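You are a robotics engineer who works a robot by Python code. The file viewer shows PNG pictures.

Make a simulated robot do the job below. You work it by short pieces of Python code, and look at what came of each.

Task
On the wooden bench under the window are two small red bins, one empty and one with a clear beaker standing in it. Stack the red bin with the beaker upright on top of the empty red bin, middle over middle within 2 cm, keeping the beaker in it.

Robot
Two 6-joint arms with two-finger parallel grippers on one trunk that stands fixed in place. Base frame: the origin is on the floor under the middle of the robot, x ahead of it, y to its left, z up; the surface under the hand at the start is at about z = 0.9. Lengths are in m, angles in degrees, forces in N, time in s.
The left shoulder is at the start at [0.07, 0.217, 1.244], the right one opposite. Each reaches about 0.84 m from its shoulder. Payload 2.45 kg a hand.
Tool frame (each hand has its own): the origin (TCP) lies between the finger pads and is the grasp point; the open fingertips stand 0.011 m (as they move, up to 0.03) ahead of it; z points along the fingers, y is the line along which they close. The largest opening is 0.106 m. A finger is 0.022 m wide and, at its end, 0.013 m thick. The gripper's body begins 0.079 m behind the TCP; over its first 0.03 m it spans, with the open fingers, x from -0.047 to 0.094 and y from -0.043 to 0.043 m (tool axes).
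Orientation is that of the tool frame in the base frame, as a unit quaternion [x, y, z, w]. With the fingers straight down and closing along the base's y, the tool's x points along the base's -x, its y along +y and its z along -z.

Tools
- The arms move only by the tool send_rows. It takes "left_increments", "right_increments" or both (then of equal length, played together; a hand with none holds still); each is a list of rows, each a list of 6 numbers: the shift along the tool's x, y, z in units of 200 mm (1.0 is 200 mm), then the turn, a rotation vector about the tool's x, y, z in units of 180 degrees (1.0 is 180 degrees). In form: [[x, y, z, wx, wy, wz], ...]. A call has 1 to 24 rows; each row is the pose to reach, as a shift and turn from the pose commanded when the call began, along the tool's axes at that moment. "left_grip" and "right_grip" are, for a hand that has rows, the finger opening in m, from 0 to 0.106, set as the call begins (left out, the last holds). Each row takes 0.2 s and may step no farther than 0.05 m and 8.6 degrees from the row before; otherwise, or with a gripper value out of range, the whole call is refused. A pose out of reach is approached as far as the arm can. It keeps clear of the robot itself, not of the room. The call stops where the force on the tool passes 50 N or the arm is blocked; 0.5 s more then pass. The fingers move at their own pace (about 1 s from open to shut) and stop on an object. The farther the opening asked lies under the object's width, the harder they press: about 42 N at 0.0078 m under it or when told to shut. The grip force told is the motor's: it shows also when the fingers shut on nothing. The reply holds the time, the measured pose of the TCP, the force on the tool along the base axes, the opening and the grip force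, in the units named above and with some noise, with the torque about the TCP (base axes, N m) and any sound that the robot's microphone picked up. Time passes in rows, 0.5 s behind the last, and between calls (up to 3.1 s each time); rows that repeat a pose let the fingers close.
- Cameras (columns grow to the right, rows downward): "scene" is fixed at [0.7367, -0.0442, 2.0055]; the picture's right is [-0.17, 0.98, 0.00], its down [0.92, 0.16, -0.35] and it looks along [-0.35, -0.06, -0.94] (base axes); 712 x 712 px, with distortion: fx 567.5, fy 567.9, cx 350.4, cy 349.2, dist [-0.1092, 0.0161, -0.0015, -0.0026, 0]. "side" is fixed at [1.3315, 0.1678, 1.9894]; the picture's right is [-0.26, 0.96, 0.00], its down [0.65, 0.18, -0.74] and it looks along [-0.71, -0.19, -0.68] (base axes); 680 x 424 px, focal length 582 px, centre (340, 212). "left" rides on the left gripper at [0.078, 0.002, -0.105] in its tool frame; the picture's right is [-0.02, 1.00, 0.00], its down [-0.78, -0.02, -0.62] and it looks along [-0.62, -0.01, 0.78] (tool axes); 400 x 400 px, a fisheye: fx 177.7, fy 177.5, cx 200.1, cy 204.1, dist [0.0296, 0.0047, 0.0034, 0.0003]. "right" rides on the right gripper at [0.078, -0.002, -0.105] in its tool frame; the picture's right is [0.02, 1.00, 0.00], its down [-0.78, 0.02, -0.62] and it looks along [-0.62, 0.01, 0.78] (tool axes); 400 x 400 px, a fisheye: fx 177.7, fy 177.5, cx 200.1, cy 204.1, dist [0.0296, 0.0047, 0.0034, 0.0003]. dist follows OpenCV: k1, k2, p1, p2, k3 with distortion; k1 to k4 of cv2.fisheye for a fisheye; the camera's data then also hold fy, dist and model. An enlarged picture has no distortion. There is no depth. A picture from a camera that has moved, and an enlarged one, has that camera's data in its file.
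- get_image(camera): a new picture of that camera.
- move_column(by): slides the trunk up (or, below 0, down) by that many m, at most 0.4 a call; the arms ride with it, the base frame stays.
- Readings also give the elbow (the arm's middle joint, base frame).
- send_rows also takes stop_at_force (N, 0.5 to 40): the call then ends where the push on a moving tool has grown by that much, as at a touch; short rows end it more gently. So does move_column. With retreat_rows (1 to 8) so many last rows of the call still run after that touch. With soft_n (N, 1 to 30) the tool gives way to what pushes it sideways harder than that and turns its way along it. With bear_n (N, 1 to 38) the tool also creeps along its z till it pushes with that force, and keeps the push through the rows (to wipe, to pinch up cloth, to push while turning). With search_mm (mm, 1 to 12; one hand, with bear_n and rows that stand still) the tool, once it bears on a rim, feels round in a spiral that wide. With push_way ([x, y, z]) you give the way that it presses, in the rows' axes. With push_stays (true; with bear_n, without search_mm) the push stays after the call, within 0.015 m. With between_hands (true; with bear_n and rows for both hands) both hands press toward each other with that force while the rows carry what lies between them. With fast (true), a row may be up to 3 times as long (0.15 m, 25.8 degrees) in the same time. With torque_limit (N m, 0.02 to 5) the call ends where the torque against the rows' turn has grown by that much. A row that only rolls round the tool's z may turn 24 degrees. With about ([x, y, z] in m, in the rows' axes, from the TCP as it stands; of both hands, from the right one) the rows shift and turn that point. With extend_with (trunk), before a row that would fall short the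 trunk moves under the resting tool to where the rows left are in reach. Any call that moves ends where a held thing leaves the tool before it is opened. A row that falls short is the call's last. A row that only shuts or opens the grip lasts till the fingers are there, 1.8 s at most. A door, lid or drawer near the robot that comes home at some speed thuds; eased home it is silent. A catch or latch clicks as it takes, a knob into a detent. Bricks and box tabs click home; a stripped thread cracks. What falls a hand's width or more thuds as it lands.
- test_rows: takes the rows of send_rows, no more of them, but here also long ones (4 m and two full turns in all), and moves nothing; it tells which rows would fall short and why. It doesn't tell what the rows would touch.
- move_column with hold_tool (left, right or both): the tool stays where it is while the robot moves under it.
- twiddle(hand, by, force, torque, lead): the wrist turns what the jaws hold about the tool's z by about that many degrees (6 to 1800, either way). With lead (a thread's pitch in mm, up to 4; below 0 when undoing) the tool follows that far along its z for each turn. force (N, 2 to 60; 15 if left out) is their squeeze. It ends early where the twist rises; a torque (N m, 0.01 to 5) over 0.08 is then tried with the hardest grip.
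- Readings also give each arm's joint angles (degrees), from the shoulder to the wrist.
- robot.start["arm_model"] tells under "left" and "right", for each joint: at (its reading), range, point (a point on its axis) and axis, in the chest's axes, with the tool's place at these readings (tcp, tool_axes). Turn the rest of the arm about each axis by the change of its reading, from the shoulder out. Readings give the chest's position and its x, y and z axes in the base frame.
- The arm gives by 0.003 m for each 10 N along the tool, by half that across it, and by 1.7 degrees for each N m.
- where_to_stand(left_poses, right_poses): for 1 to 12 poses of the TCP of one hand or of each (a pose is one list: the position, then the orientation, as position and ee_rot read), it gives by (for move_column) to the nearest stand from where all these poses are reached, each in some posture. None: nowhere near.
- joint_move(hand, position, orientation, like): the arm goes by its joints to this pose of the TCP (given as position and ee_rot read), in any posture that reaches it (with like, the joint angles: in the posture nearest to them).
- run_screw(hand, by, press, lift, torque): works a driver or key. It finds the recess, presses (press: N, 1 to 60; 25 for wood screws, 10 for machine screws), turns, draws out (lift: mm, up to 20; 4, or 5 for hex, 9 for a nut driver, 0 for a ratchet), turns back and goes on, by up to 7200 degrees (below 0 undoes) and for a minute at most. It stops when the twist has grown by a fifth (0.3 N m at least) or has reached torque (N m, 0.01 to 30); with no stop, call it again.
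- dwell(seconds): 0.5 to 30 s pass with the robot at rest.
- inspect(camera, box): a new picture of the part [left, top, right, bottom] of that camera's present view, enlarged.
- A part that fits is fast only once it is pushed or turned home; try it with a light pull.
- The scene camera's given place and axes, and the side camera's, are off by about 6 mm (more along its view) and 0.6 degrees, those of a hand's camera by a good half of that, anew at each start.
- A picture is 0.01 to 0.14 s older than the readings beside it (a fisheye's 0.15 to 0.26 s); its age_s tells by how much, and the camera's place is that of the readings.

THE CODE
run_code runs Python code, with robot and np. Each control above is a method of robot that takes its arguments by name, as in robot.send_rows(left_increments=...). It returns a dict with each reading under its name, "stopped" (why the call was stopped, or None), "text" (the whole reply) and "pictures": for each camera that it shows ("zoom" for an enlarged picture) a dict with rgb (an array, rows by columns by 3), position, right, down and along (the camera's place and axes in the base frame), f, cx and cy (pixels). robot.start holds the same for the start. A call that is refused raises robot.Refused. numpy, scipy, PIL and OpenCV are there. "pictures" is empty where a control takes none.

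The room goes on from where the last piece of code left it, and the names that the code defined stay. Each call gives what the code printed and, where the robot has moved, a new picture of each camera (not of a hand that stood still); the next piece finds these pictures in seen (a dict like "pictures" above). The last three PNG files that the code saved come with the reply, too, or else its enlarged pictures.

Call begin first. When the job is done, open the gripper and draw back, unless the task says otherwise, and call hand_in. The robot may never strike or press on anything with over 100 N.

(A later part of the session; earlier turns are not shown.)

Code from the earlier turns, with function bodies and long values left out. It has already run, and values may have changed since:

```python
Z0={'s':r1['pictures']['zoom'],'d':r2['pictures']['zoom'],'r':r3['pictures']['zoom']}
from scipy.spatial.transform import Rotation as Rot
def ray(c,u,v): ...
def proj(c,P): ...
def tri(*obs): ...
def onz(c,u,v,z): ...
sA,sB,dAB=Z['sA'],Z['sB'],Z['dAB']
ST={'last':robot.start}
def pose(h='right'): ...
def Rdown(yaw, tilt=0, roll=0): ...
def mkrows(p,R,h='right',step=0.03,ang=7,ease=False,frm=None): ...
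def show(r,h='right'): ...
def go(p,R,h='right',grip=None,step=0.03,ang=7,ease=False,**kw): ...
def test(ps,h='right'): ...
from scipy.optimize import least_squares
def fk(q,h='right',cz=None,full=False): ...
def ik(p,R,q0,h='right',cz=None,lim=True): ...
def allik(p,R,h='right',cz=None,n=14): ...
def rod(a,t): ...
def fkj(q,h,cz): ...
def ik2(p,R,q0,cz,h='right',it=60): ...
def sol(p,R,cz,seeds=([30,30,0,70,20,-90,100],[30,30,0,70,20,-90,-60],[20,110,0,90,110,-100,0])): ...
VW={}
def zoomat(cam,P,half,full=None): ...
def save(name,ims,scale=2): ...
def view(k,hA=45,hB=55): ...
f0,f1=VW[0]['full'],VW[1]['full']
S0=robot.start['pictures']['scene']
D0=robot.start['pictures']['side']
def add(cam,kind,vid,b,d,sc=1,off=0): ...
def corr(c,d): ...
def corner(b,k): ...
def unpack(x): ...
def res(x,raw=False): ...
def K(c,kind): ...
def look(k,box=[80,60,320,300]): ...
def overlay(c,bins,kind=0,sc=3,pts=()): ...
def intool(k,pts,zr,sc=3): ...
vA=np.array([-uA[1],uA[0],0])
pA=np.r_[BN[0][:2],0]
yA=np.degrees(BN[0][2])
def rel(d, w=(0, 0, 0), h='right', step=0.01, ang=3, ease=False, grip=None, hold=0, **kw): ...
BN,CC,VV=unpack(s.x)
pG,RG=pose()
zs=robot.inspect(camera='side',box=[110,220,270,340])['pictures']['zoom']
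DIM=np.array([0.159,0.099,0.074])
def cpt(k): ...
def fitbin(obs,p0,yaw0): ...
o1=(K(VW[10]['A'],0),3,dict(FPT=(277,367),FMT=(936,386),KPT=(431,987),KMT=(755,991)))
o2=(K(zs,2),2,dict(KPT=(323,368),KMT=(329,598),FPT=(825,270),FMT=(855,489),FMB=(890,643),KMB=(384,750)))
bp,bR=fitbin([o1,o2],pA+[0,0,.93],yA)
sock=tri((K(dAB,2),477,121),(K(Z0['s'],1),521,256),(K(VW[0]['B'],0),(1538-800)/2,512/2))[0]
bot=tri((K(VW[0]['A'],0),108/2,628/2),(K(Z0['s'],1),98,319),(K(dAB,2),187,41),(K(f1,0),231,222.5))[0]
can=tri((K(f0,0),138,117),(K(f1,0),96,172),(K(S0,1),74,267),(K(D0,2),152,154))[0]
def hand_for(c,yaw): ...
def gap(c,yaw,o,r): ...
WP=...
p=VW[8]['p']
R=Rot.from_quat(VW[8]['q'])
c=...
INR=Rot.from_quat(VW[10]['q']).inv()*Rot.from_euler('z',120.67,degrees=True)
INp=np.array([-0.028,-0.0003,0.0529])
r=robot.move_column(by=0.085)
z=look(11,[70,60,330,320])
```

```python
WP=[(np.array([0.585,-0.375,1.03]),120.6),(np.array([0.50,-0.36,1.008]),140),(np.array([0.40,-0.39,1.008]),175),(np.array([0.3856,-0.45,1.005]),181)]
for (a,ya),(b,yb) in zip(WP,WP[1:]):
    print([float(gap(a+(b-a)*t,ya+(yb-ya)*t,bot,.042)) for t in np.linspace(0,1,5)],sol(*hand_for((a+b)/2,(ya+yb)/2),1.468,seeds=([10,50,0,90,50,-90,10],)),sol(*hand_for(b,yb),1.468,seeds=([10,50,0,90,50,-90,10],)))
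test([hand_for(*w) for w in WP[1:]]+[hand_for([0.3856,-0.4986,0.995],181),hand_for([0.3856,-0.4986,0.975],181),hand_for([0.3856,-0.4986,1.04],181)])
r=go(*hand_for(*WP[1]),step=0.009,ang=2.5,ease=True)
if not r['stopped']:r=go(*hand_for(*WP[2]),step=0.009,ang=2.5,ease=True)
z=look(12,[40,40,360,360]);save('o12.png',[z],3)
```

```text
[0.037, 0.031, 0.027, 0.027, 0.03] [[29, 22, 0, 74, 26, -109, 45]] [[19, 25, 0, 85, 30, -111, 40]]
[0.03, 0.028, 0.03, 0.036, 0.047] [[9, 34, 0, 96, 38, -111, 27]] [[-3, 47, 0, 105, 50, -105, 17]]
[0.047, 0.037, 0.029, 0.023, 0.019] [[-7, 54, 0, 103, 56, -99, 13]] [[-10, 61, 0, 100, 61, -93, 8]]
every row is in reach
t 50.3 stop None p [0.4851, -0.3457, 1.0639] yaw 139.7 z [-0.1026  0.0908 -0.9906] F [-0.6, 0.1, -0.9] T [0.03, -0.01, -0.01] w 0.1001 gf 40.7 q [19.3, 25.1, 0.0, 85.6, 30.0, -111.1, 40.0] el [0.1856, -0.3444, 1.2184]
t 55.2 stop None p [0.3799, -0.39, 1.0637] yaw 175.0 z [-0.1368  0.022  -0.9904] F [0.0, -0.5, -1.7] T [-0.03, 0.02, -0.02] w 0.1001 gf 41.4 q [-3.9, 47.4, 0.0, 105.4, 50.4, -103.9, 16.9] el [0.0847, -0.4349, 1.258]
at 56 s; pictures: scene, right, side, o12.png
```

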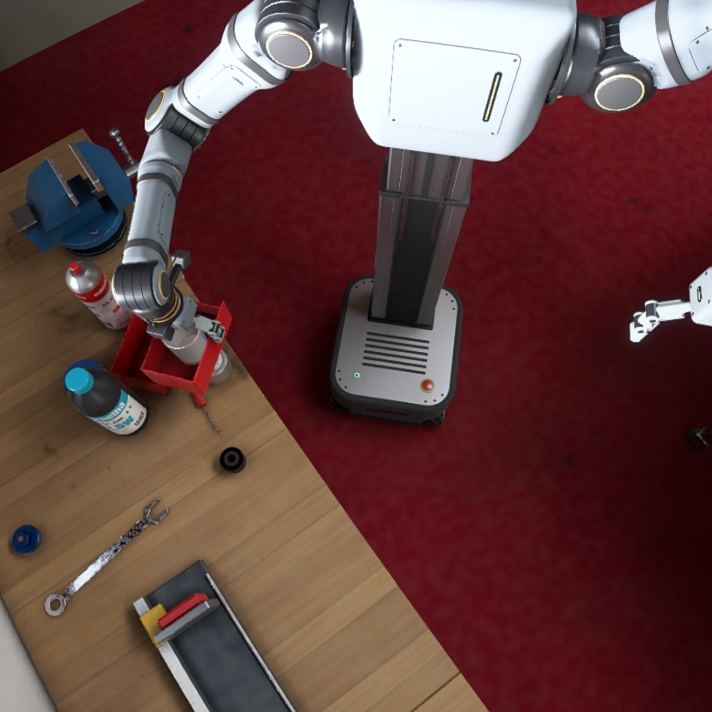

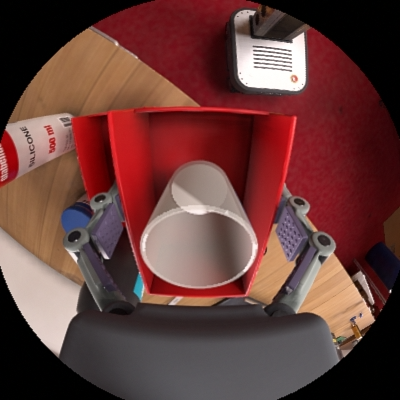

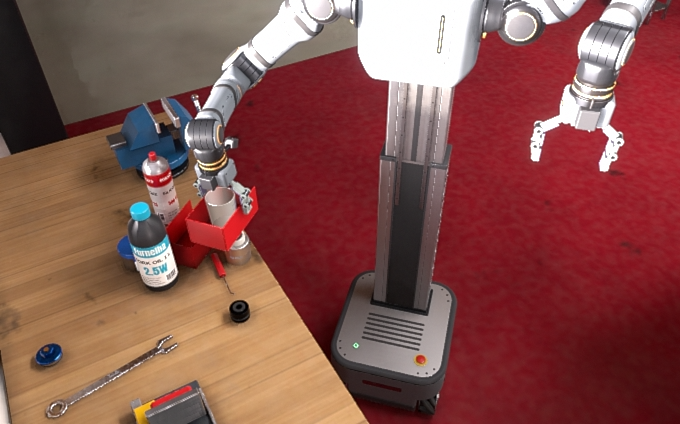

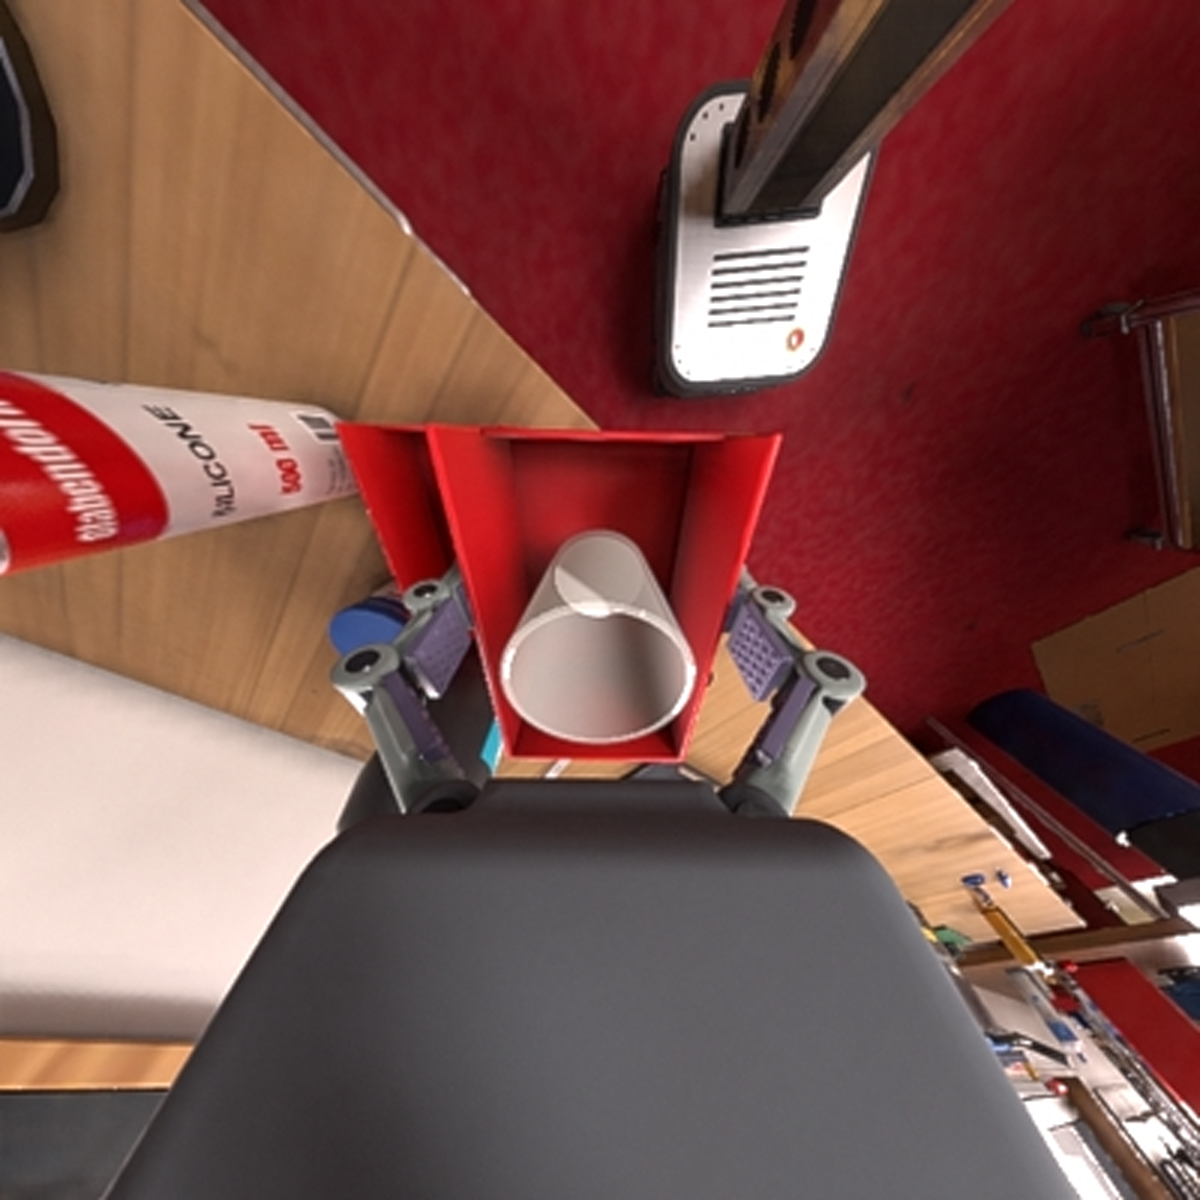

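```python
YP=180.4;cBxy=BN[1][:2]
r=go(*hand_for([0.385,-0.44,1.003],YP),step=0.008,ang=2.5,ease=True)
if not r['stopped']:r=go(*hand_for(np.r_[cBxy,0.992],YP),step=0.004,ang=2.5,stop_at_force=2.5)
z=look(13,[70,60,330,320]);show(ST['last'])
p,R=pose();print('bin',p+R.apply(INp),(R*INR).as_euler('ZYX',degrees=True))
zs=robot.inspect(camera='side',box=[130,165,260,275])['pictures']['zoom']
zc=robot.inspect(camera='scene',box=[80,280,210,410])['pictures']['zoom']
save('s13.png',[zs],2);save('c13.png',[zc],1.5);save('o13.png',[z],2)
```

```text
t 58.5 stop None p [0.3642, -0.4407, 1.0598] yaw -179.4 z [-0.1277  0.0014 -0.9918] F [-0.2, 0.4, -1.5] T [-0.01, 0.0, -0.01] w 0.1001 gf 41.0 q [-11.1, 60.7, 0.0, 102.7, 60.6, -92.4, 10.6] el [0.0708, -0.4754, 1.3135]
t 62.0 stop None p [0.3652, -0.4969, 1.0483] yaw -179.6 z [-0.1417  0.0036 -0.9899] F [-0.2, -0.2, -0.7] T [0.02, 0.03, 0.0] w 0.1001 gf 41.2 q [-9.7, 62.6, 0.0, 92.0, 62.7, -89.2, 1.3] el [0.0757, -0.4821, 1.3208]
t 62.6 stop None p [0.3651, -0.4968, 1.0483] yaw -179.6 z [-0.1417  0.0036 -0.9899] F [0.2, -0.5, -0.9] T [-0.02, 0.05, 0.03] w 0.1001 gf 40.9 q [-9.7, 62.6, 0.0, 92.0, 62.7, -89.2, 1.3] el [0.0757, -0.4821, 1.3208]
bin [ 0.3853 -0.4967  0.992 ] [-179.6344   -0.3244    0.0399]
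at 63 s; pictures: scene, right, side, s13.png, c13.png, o13.png
```

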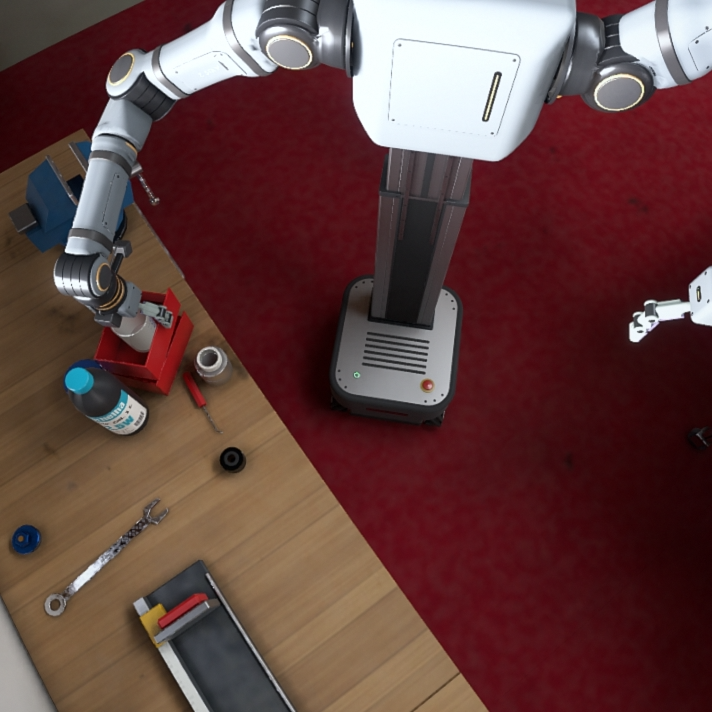

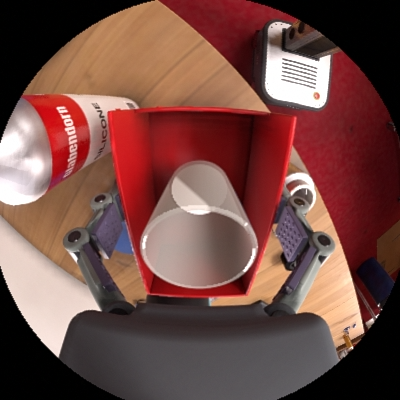

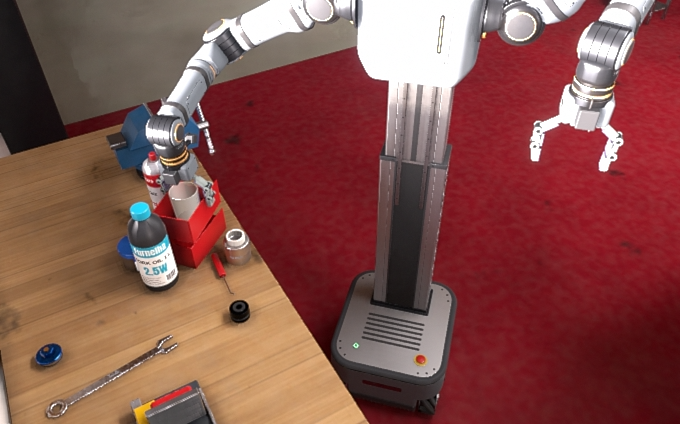

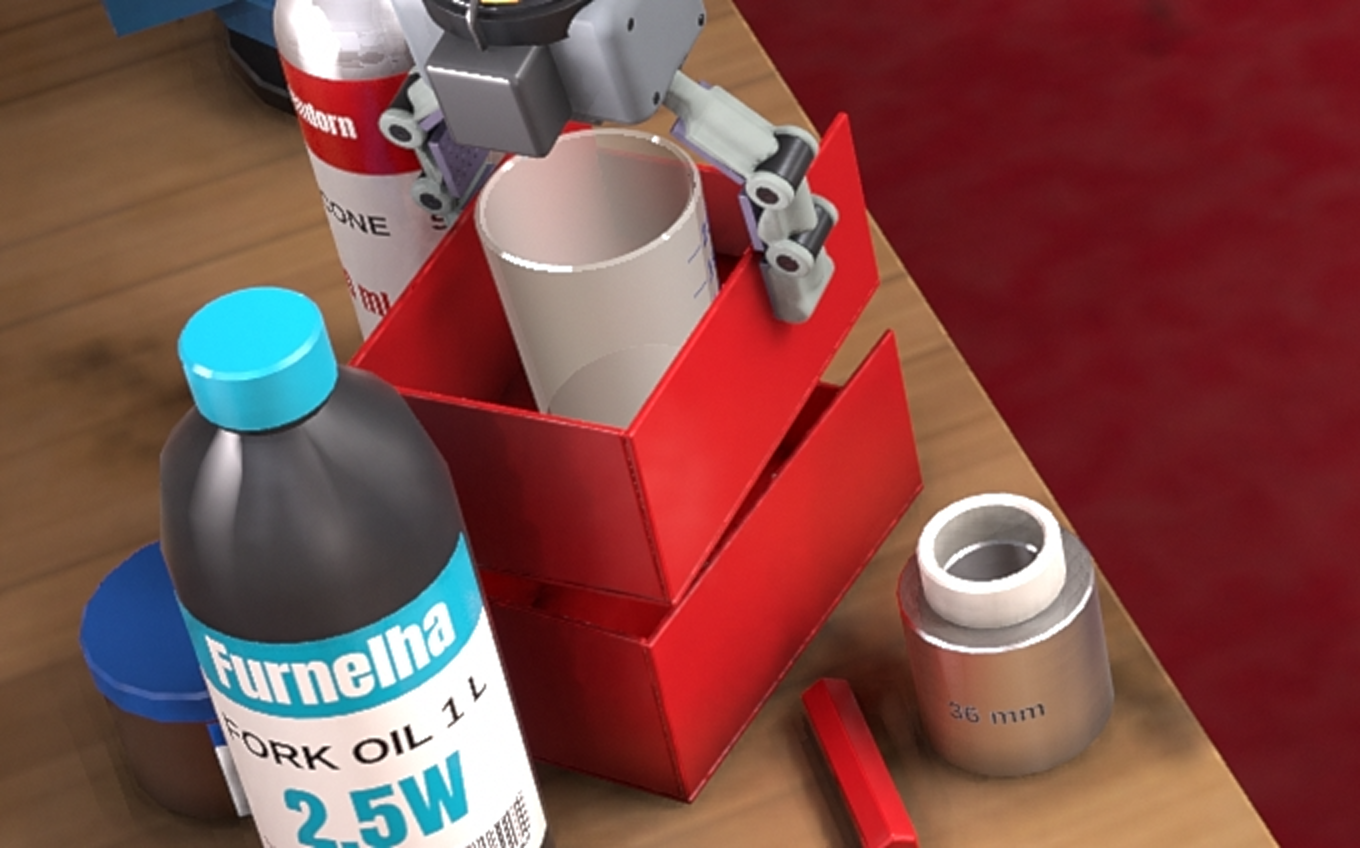

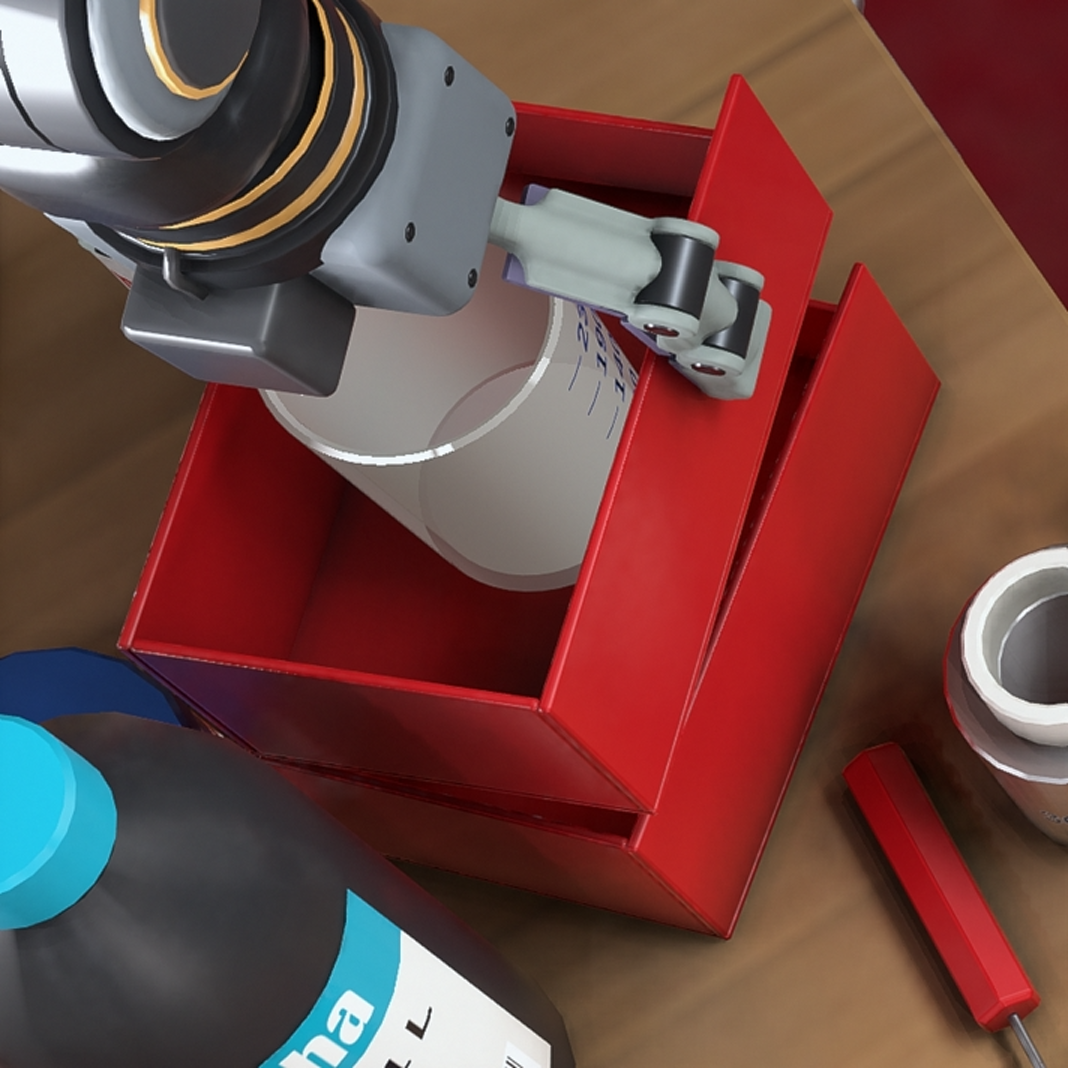

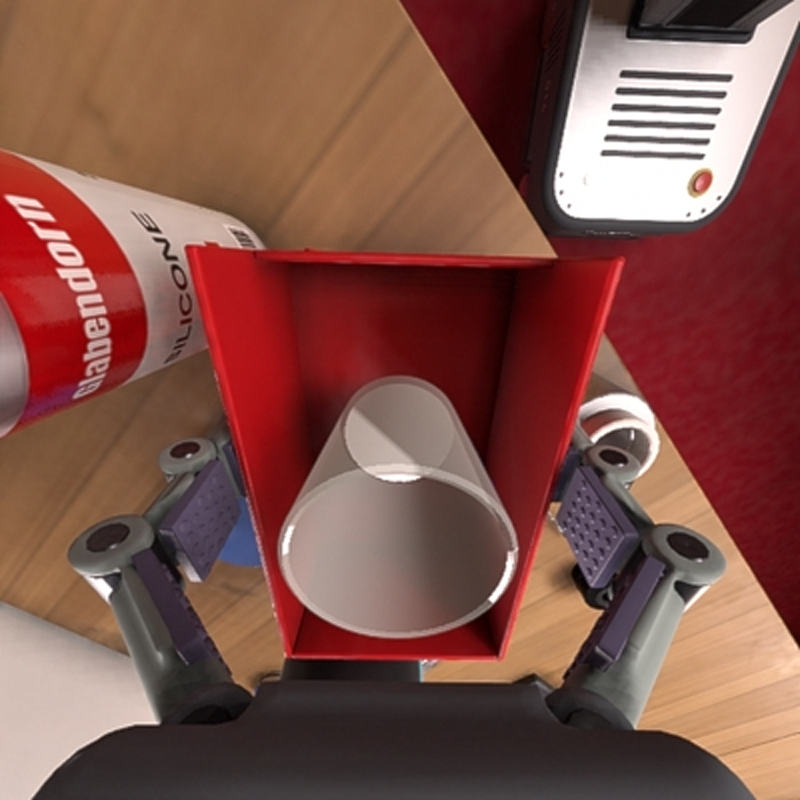

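```python
a=fitbin([(K(zs,2),2,dict(FMT=(845,112),FMB=(880,285),KMT=(628,434),KMB=(670,605),KPT=(349,366))),(K(zc,1),1.5,dict(FMT=(738,73),FMB=(833,213),KMT=(543,711),KMB=(655,813),KPT=(118,648)))],[.385,-.497,.99],180)
b=fitbin([(K(zs,2),2,dict(FMT=(891,329),FMB=(923,487),KMT=(649,645),KMB=(690,802))),(K(zc,1),1.5,dict(FMT=(861,262),FMB=(941,384),KMT=(633,852),KMB=(728,939)))],[.385,-.497,.9],175)
print(a[0]-b[0])
```

```text
bin at [ 0.3842 -0.4971  0.9921] ypr [-179.5923   -0.1237   -0.1837] rms 2.1687960742897774
bin at [ 0.3862 -0.4982  0.9035] ypr [175.4743  -0.0663  -0.3098] rms 0.6436382959199395
[-0.002   0.0011  0.0886]
at 63 s; pictures: none, as the robot has not moved
```

```python
rel([0.0015,-0.001,-0.008],step=0.002,stop_at_force=3)
r=robot.dwell(seconds=1.0);ST['last']=r;show(r)
rel([0,0,-0.012],step=0.0007,stop_at_force=2.5)
r=robot.dwell(seconds=1.0);ST['last']=r;show(r)
p,R=pose();print('bin',p+R.apply(INp),(R*INR).as_euler('ZYX',degrees=True))
zs=robot.inspect(camera='side',box=[130,165,260,275])['pictures']['zoom']
zc=robot.inspect(camera='scene',box=[80,280,210,410])['pictures']['zoom']
save('s14.png',[zs],2);save('c14.png',[zc],1.5)
```

```text
t 64.0 stop None p [0.3676, -0.4985, 1.0404] yaw -179.6 z [-0.1417  0.0036 -0.9899] F [0.3, 0.2, -1.3] T [0.0, 0.02, 0.0] w 0.1001 gf 41.4 q [-8.6, 60.6, 0.0, 90.6, 60.7, -89.7, 0.0] el [0.0737, -0.4765, 1.3155]
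t 65.0 stop None p [0.3676, -0.4985, 1.0404] yaw -179.6 z [-0.1417  0.0036 -0.9899] F [0.4, 0.1, -1.2] T [0.03, 0.06, 0.01] w 0.1001 gf 41.2 q [-8.6, 60.6, 0.0, 90.6, 60.6, -89.7, 0.0] el [0.0737, -0.4765, 1.3155]
t 67.8 stop stopped in row 12 (right hand): the force on the tool changed by as much as was asked; the commanded pose now lies on the row's line, as far along as the tool got p [0.3668, -0.4978, 1.0341] yaw -179.5 z [-0.1376 -0.0006 -0.9905] F [0.1, -0.3, 0.4] T [-0.05, -0.11, -0.03] w 0.1001 gf 41.1 q [-8.4, 59.4, 0.0, 90.2, 59.4, -89.5, -0.3] el [0.0767, -0.473, 1.3064]
t 68.8 stop None p [0.3669, -0.4977, 1.0342] yaw -179.5 z [-0.1376 -0.0006 -0.9905] F [0.3, 0.5, -0.3] T [-0.08, -0.08, -0.04] w 0.1001 gf 41.4 q [-8.3, 59.4, 0.0, 90.2, 59.3, -89.6, -0.3] el [0.0767, -0.473, 1.3064]
bin [ 0.3874 -0.4978  0.9779] [-179.5055   -0.0885    0.2616]
at 69 s; pictures: scene, right, side, s14.png, c14.png
```

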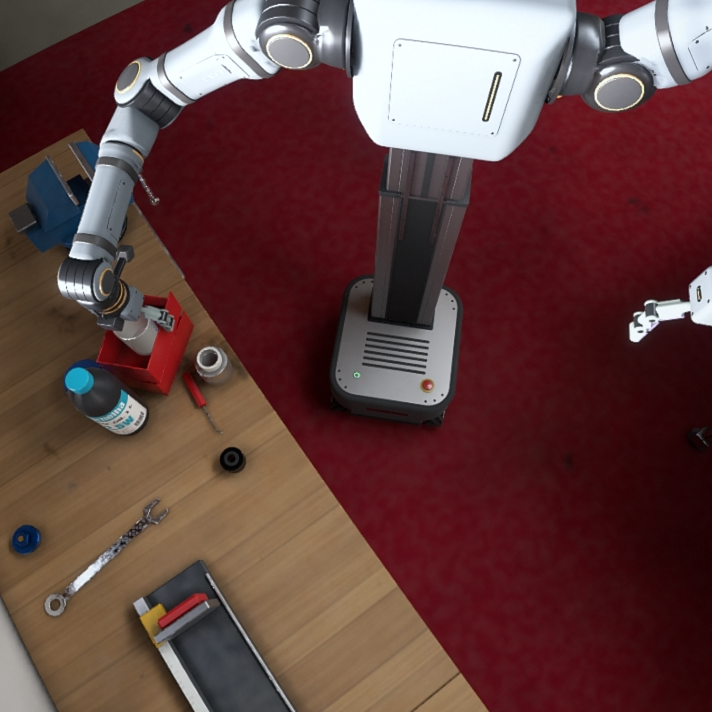

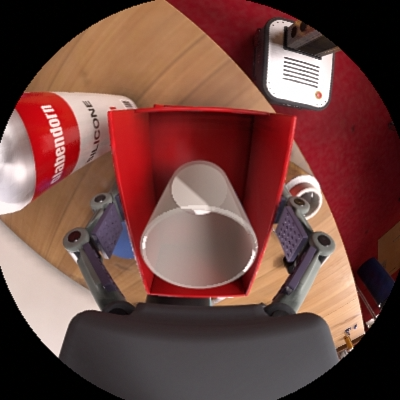

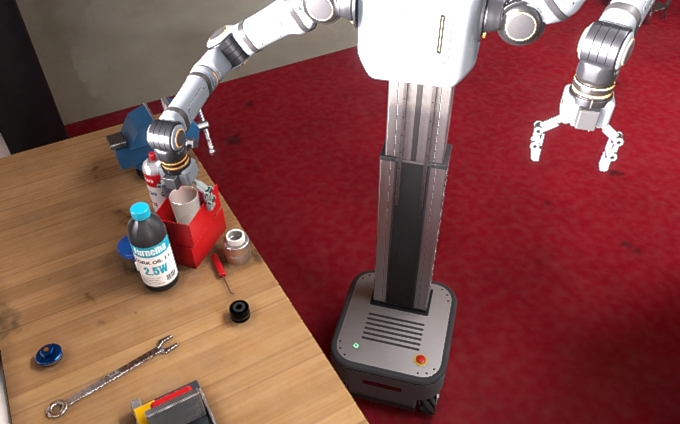

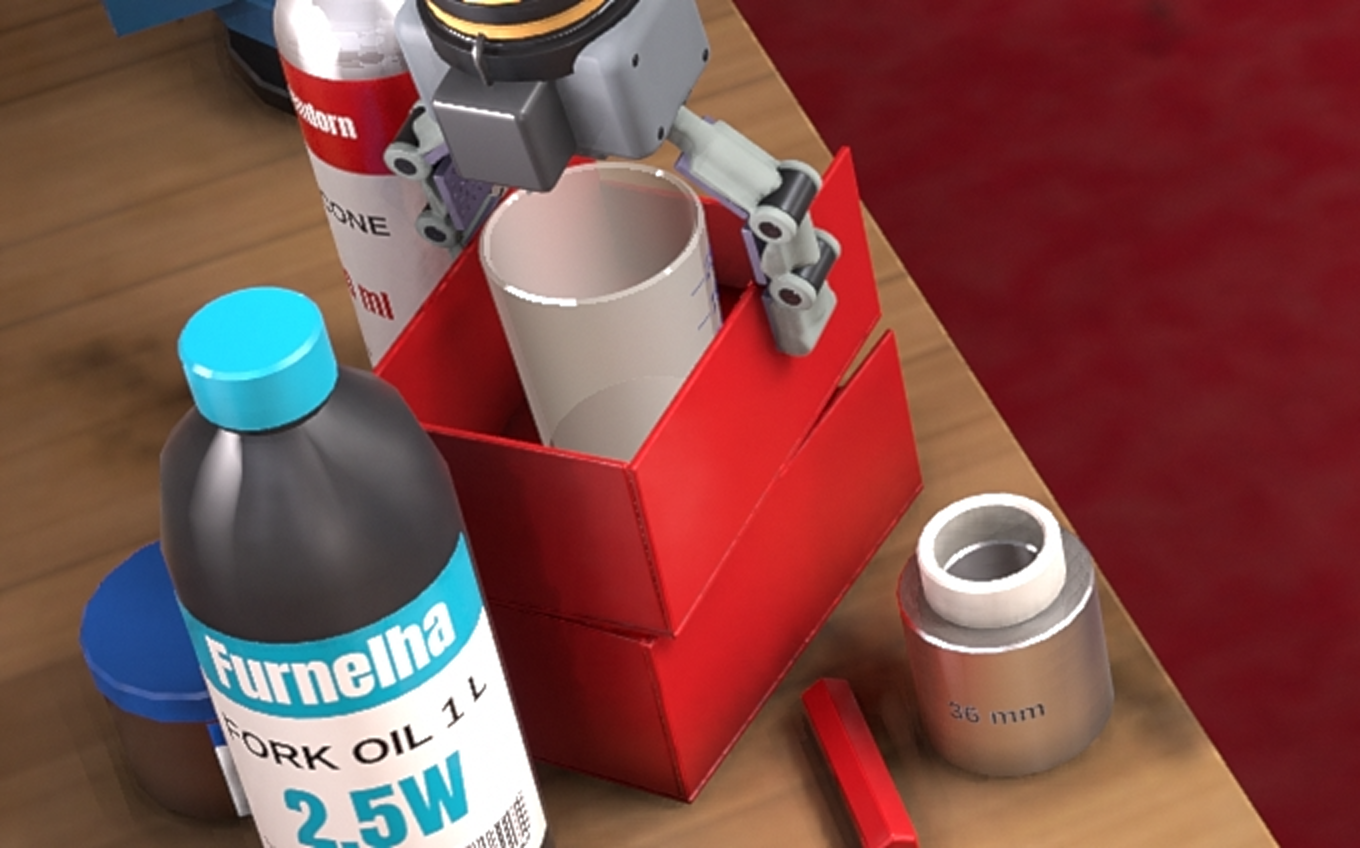

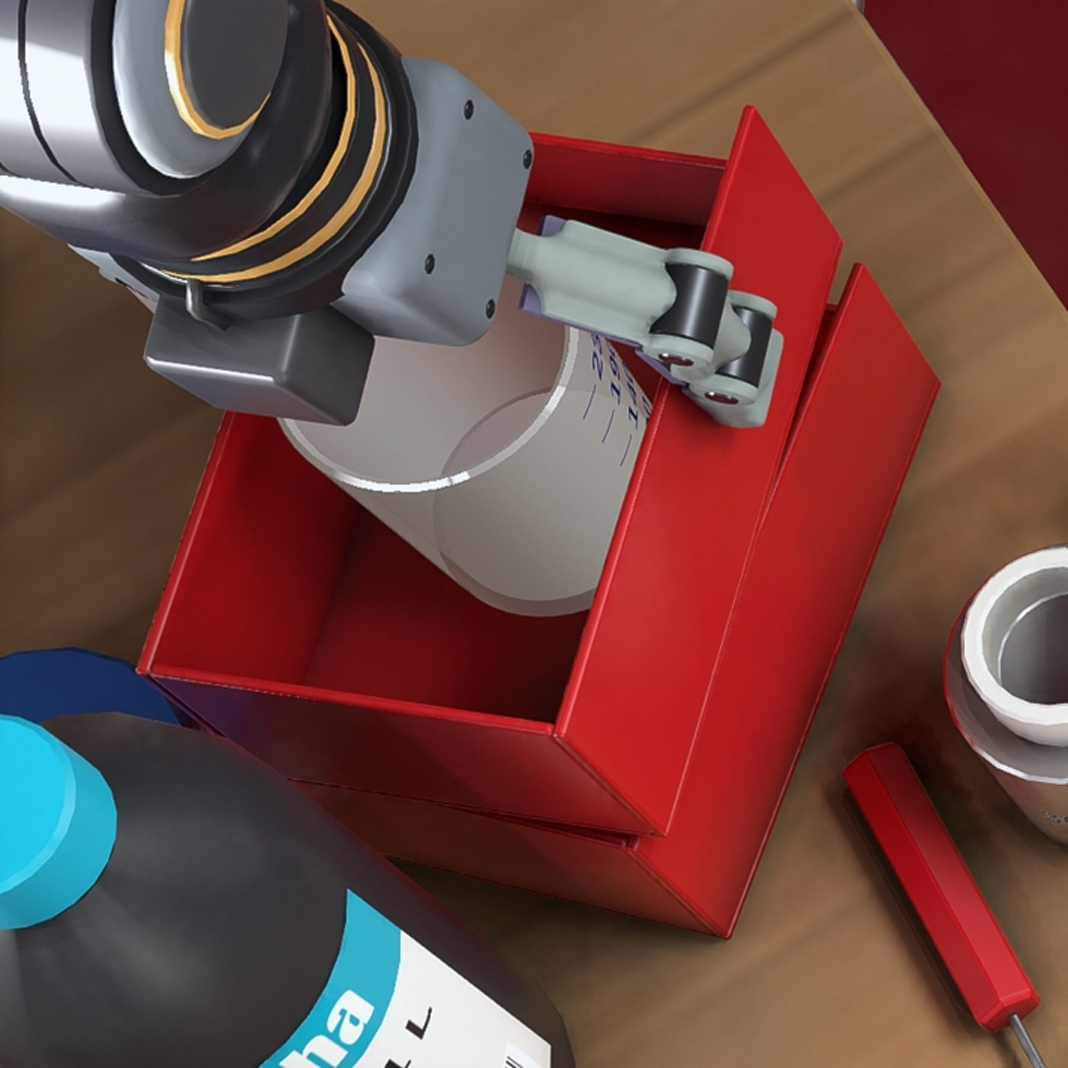

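```python
rel([0,0,-0.0006],step=0.0003,hold=2)
r=robot.send_rows(right_increments=[[0]*6]*6,right_grip=0.106);ST['last']=r;show(r)
z=look(15,[70,60,330,320]);show(ST['last'])
zs=robot.inspect(camera='side',box=[130,165,260,275])['pictures']['zoom']
zc=robot.inspect(camera='scene',box=[80,280,210,410])['pictures']['zoom']
save('s15.png',[zs],2);save('c15.png',[zc],1.5);save('o15.png',[z],3)
```

```text
t 69.7 stop None p [0.3669, -0.4977, 1.0342] yaw -179.5 z [-0.1376 -0.0006 -0.9905] F [-0.3, -0.9, -0.6] T [-0.08, -0.1, -0.01] w 0.1001 gf 41.0 q [-8.3, 59.4, 0.0, 90.2, 59.3, -89.6, -0.3] el [0.0767, -0.473, 1.3064]
t 71.3 stop None p [0.3664, -0.4987, 1.0339] yaw -179.5 z [-0.1396  0.0014 -0.9902] F [0.8, 0.6, 0.0] T [0.02, 0.0, -0.04] w 0.106 gf 0.1 q [-8.1, 59.2, 0.0, 89.9, 59.2, -89.7, -0.6] el [0.0787, -0.4734, 1.307]
t 71.9 stop None p [0.3664, -0.4987, 1.0339] yaw -179.5 z [-0.1396  0.0014 -0.9902] F [-0.4, -0.3, -0.4] T [0.02, -0.02, -0.02] w 0.106 gf 0.0 q [-8.1, 59.2, 0.0, 89.9, 59.2, -89.7, -0.6] el [0.0787, -0.4734, 1.307]
at 72 s; pictures: scene, right, side, s15.png, c15.png, o15.png
```

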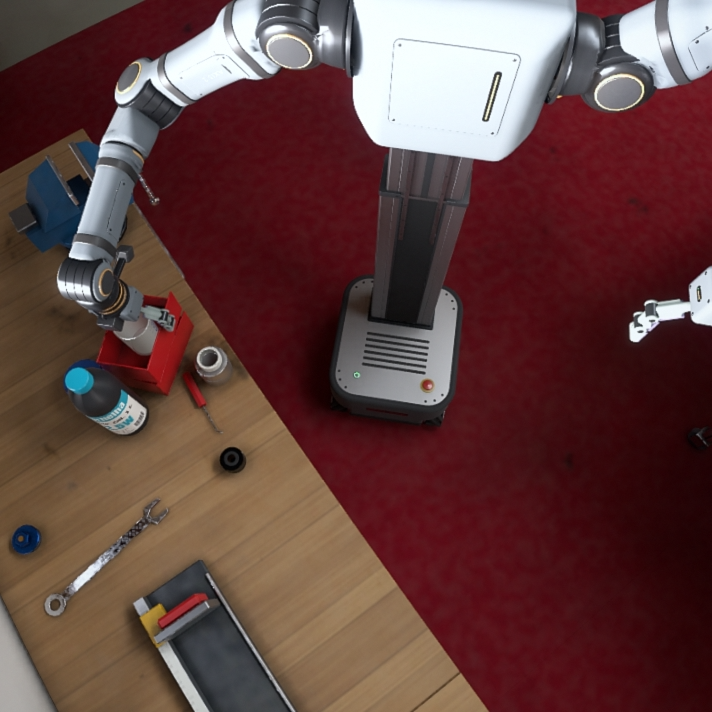

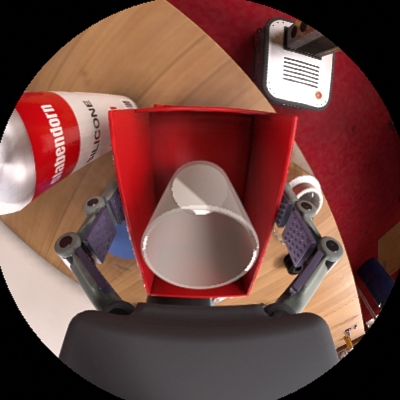

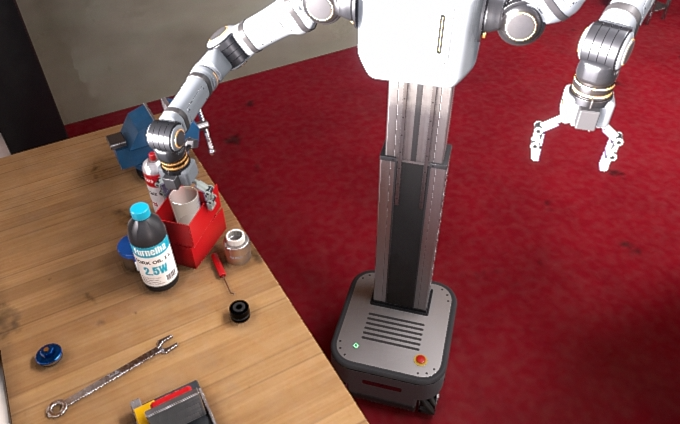

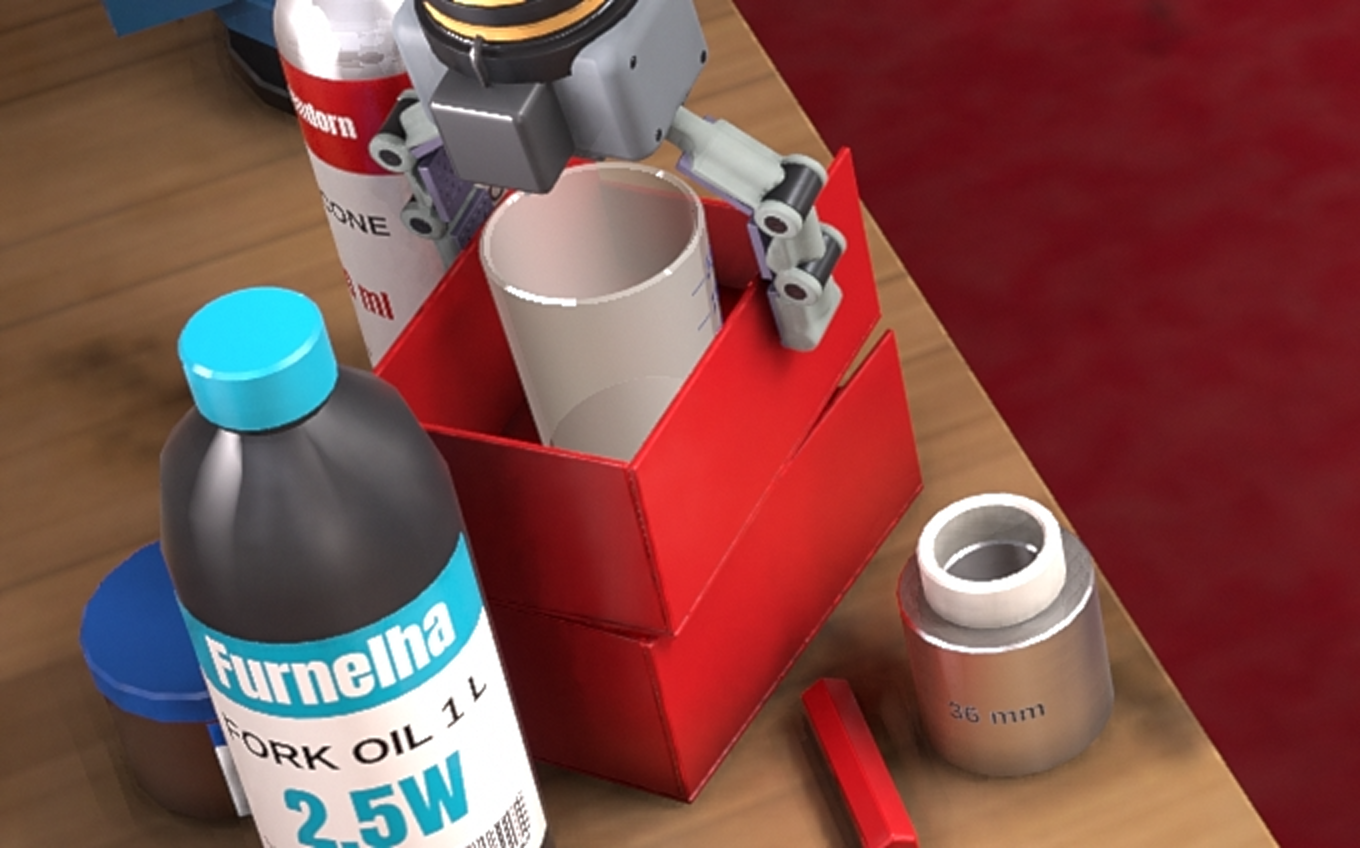

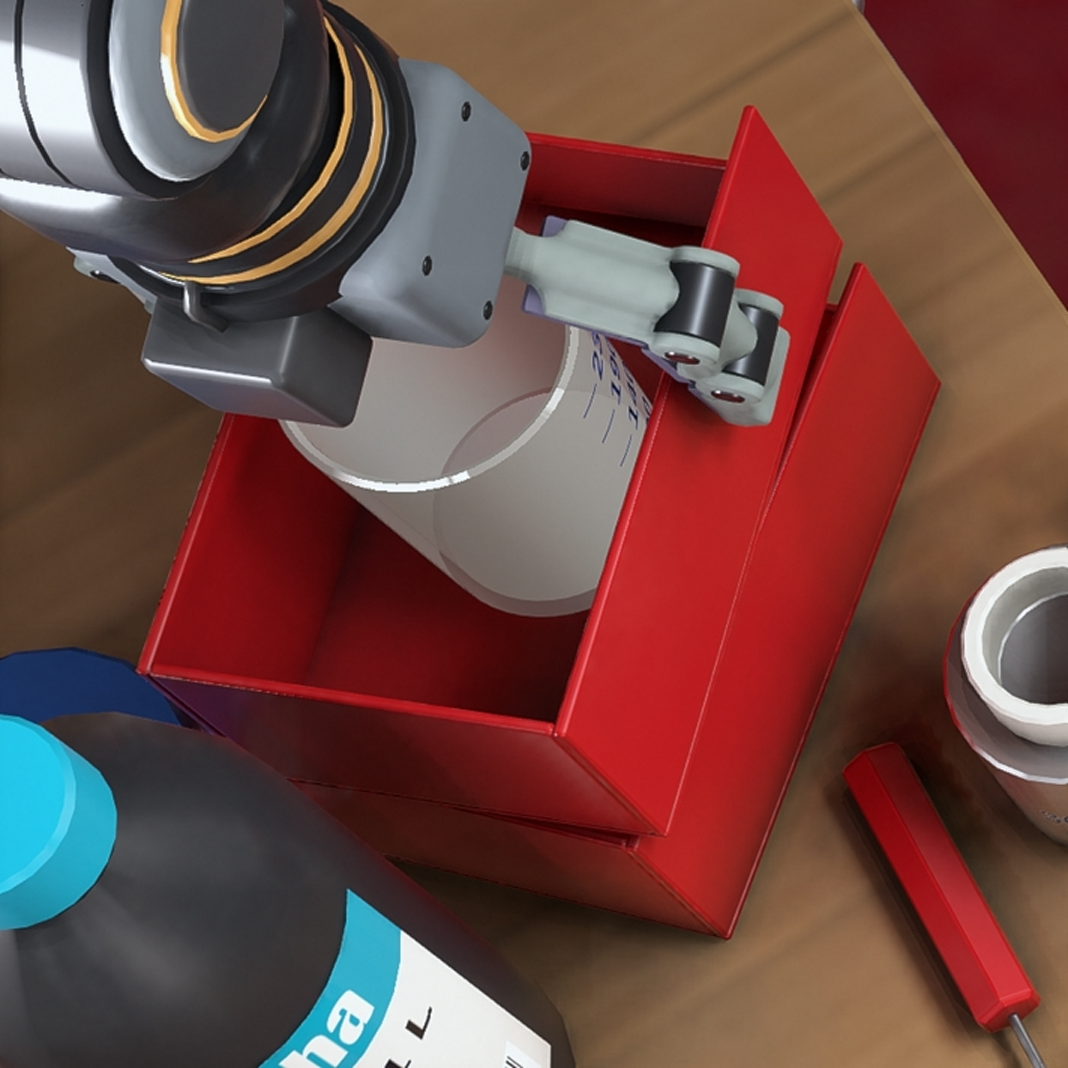

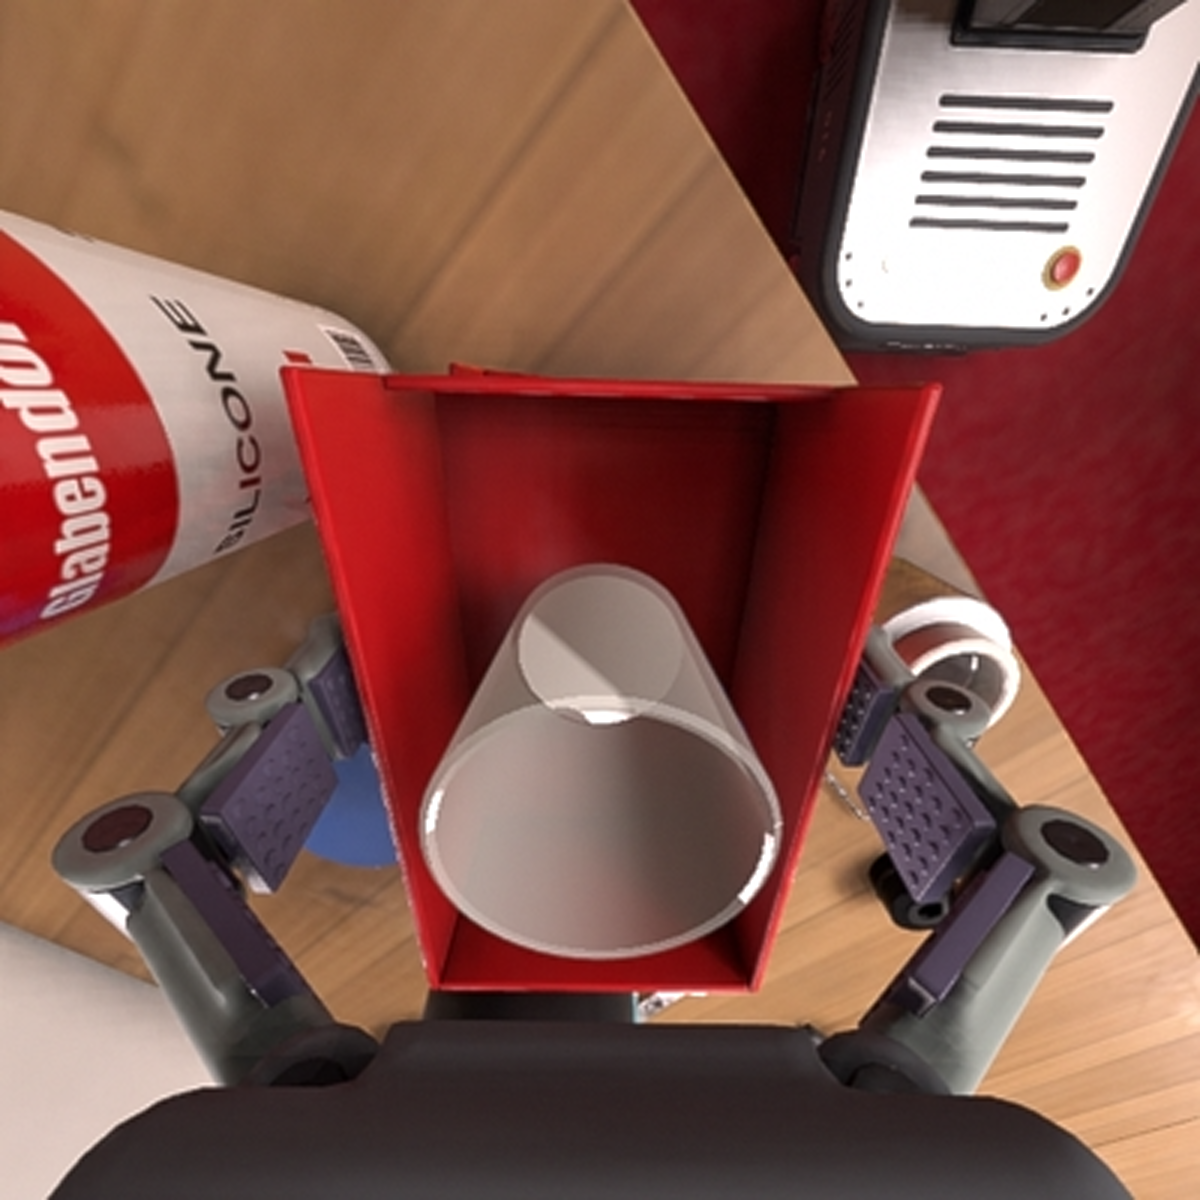

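```python
p,R=pose()
test([(p+[0,0.0007,0.038],R),(p+[0.003,0.0007,0.07],R),(np.array([0.39,-0.45,1.14]),Rdown(178,6,-8)),(np.array([0.46,-0.36,1.20]),Rdown(165,0,0)),(np.array([0.48,-0.30,1.24]),Rdown(165,-25,0))])
r=rel([0,0.0007,0.038],step=0.002,stop_at_force=2.5)
if not r['stopped']:r=rel([0.003,0,0.032],step=0.004,stop_at_force=2.5)
z=look(16,[70,60,330,320]);save('o16.png',[z],2)
zs=robot.inspect(camera='side',box=[120,150,270,275])['pictures']['zoom'];save('s16.png',[zs],2)
for pp,o in (([0.39,-0.45,1.14],(178,6,0)),([0.39,-0.45,1.14],(178,6,-8)),([0.39,-0.45,1.14],(178,6,8)),([0.44,-0.40,1.17],(175,-5,0)),([0.44,-0.40,1.17],(175,-15,0)),([0.50,-0.32,1.22],(175,-25,0)),([0.50,-0.32,1.22],(175,-30,-10)),([0.52,-0.25,1.24],(175,-35,0))):
    print(pp,o,Rdown(*o).as_matrix()[:,2],sol(pp,Rdown(*o),1.468,seeds=([10,50,0,90,50,-90,10],)))
```

```text
right hand would fall short: row 4, 5 (row 4: joint 5 at its end (1 is at the shoulder); short by 0.033 m and 4.0 degrees; another posture of the arm reaches the last pose; with extend_with the robot looks for a place from which the rows are in reach)
t 76.3 stop None p [0.3668, -0.4989, 1.071] yaw -179.5 z [-0.1396 -0.0006 -0.9902] F [-0.4, -0.6, -0.3] T [0.04, -0.02, -0.02] w 0.106 gf 0.1 q [-11.5, 68.6, 0.0, 94.3, 68.4, -88.0, 3.6] el [0.0775, -0.4964, 1.3508]
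t 78.6 stop None p [0.3695, -0.4982, 1.1028] yaw -179.5 z [-0.1396  0.0014 -0.9902] F [-0.3, -0.3, 0.6] T [0.0, -0.01, 0.0] w 0.106 gf 0.2 q [-13.9, 77.2, 0.0, 97.0, 76.6, -85.6, 6.3] el [0.0837, -0.5059, 1.3909]
[0.39, -0.45, 1.14] (178, 6, 0) [-0.1045  0.0036 -0.9945] [[-5, 71, 0, 104, 72, -96, 15]]
[0.39, -0.45, 1.14] (178, 6, -8) [-0.0986  0.1427 -0.9848] [[-8, 76, 0, 100, 84, -89, 11]]
[0.39, -0.45, 1.14] (178, 6, 8) [-0.1083 -0.1355 -0.9848] [[-2, 64, 0, 108, 58, -104, 16]]
[0.44, -0.4, 1.17] (175, -5, 0) [ 0.0868 -0.0076 -0.9962] [[5, 59, 0, 110, 60, -101, 23]]
[0.44, -0.4, 1.17] (175, -15, 0) [ 0.2578 -0.0226 -0.9659] []
[0.5, -0.32, 1.22] (175, -25, 0) [ 0.421  -0.0368 -0.9063] [[12, 39, 0, 122, 37, -103, 24]]
[0.5, -0.32, 1.22] (175, -30, -10) [ 0.5057  0.1301 -0.8529] [[2, 62, 0, 122, 59, -76, 32]]
[0.52, -0.25, 1.24] (175, -35, 0) [ 0.5714 -0.05   -0.8192] [[14, 11, 0, 127, 7, -106, 10]]
at 79 s; pictures: scene, right, side, o16.png, s16.png
```

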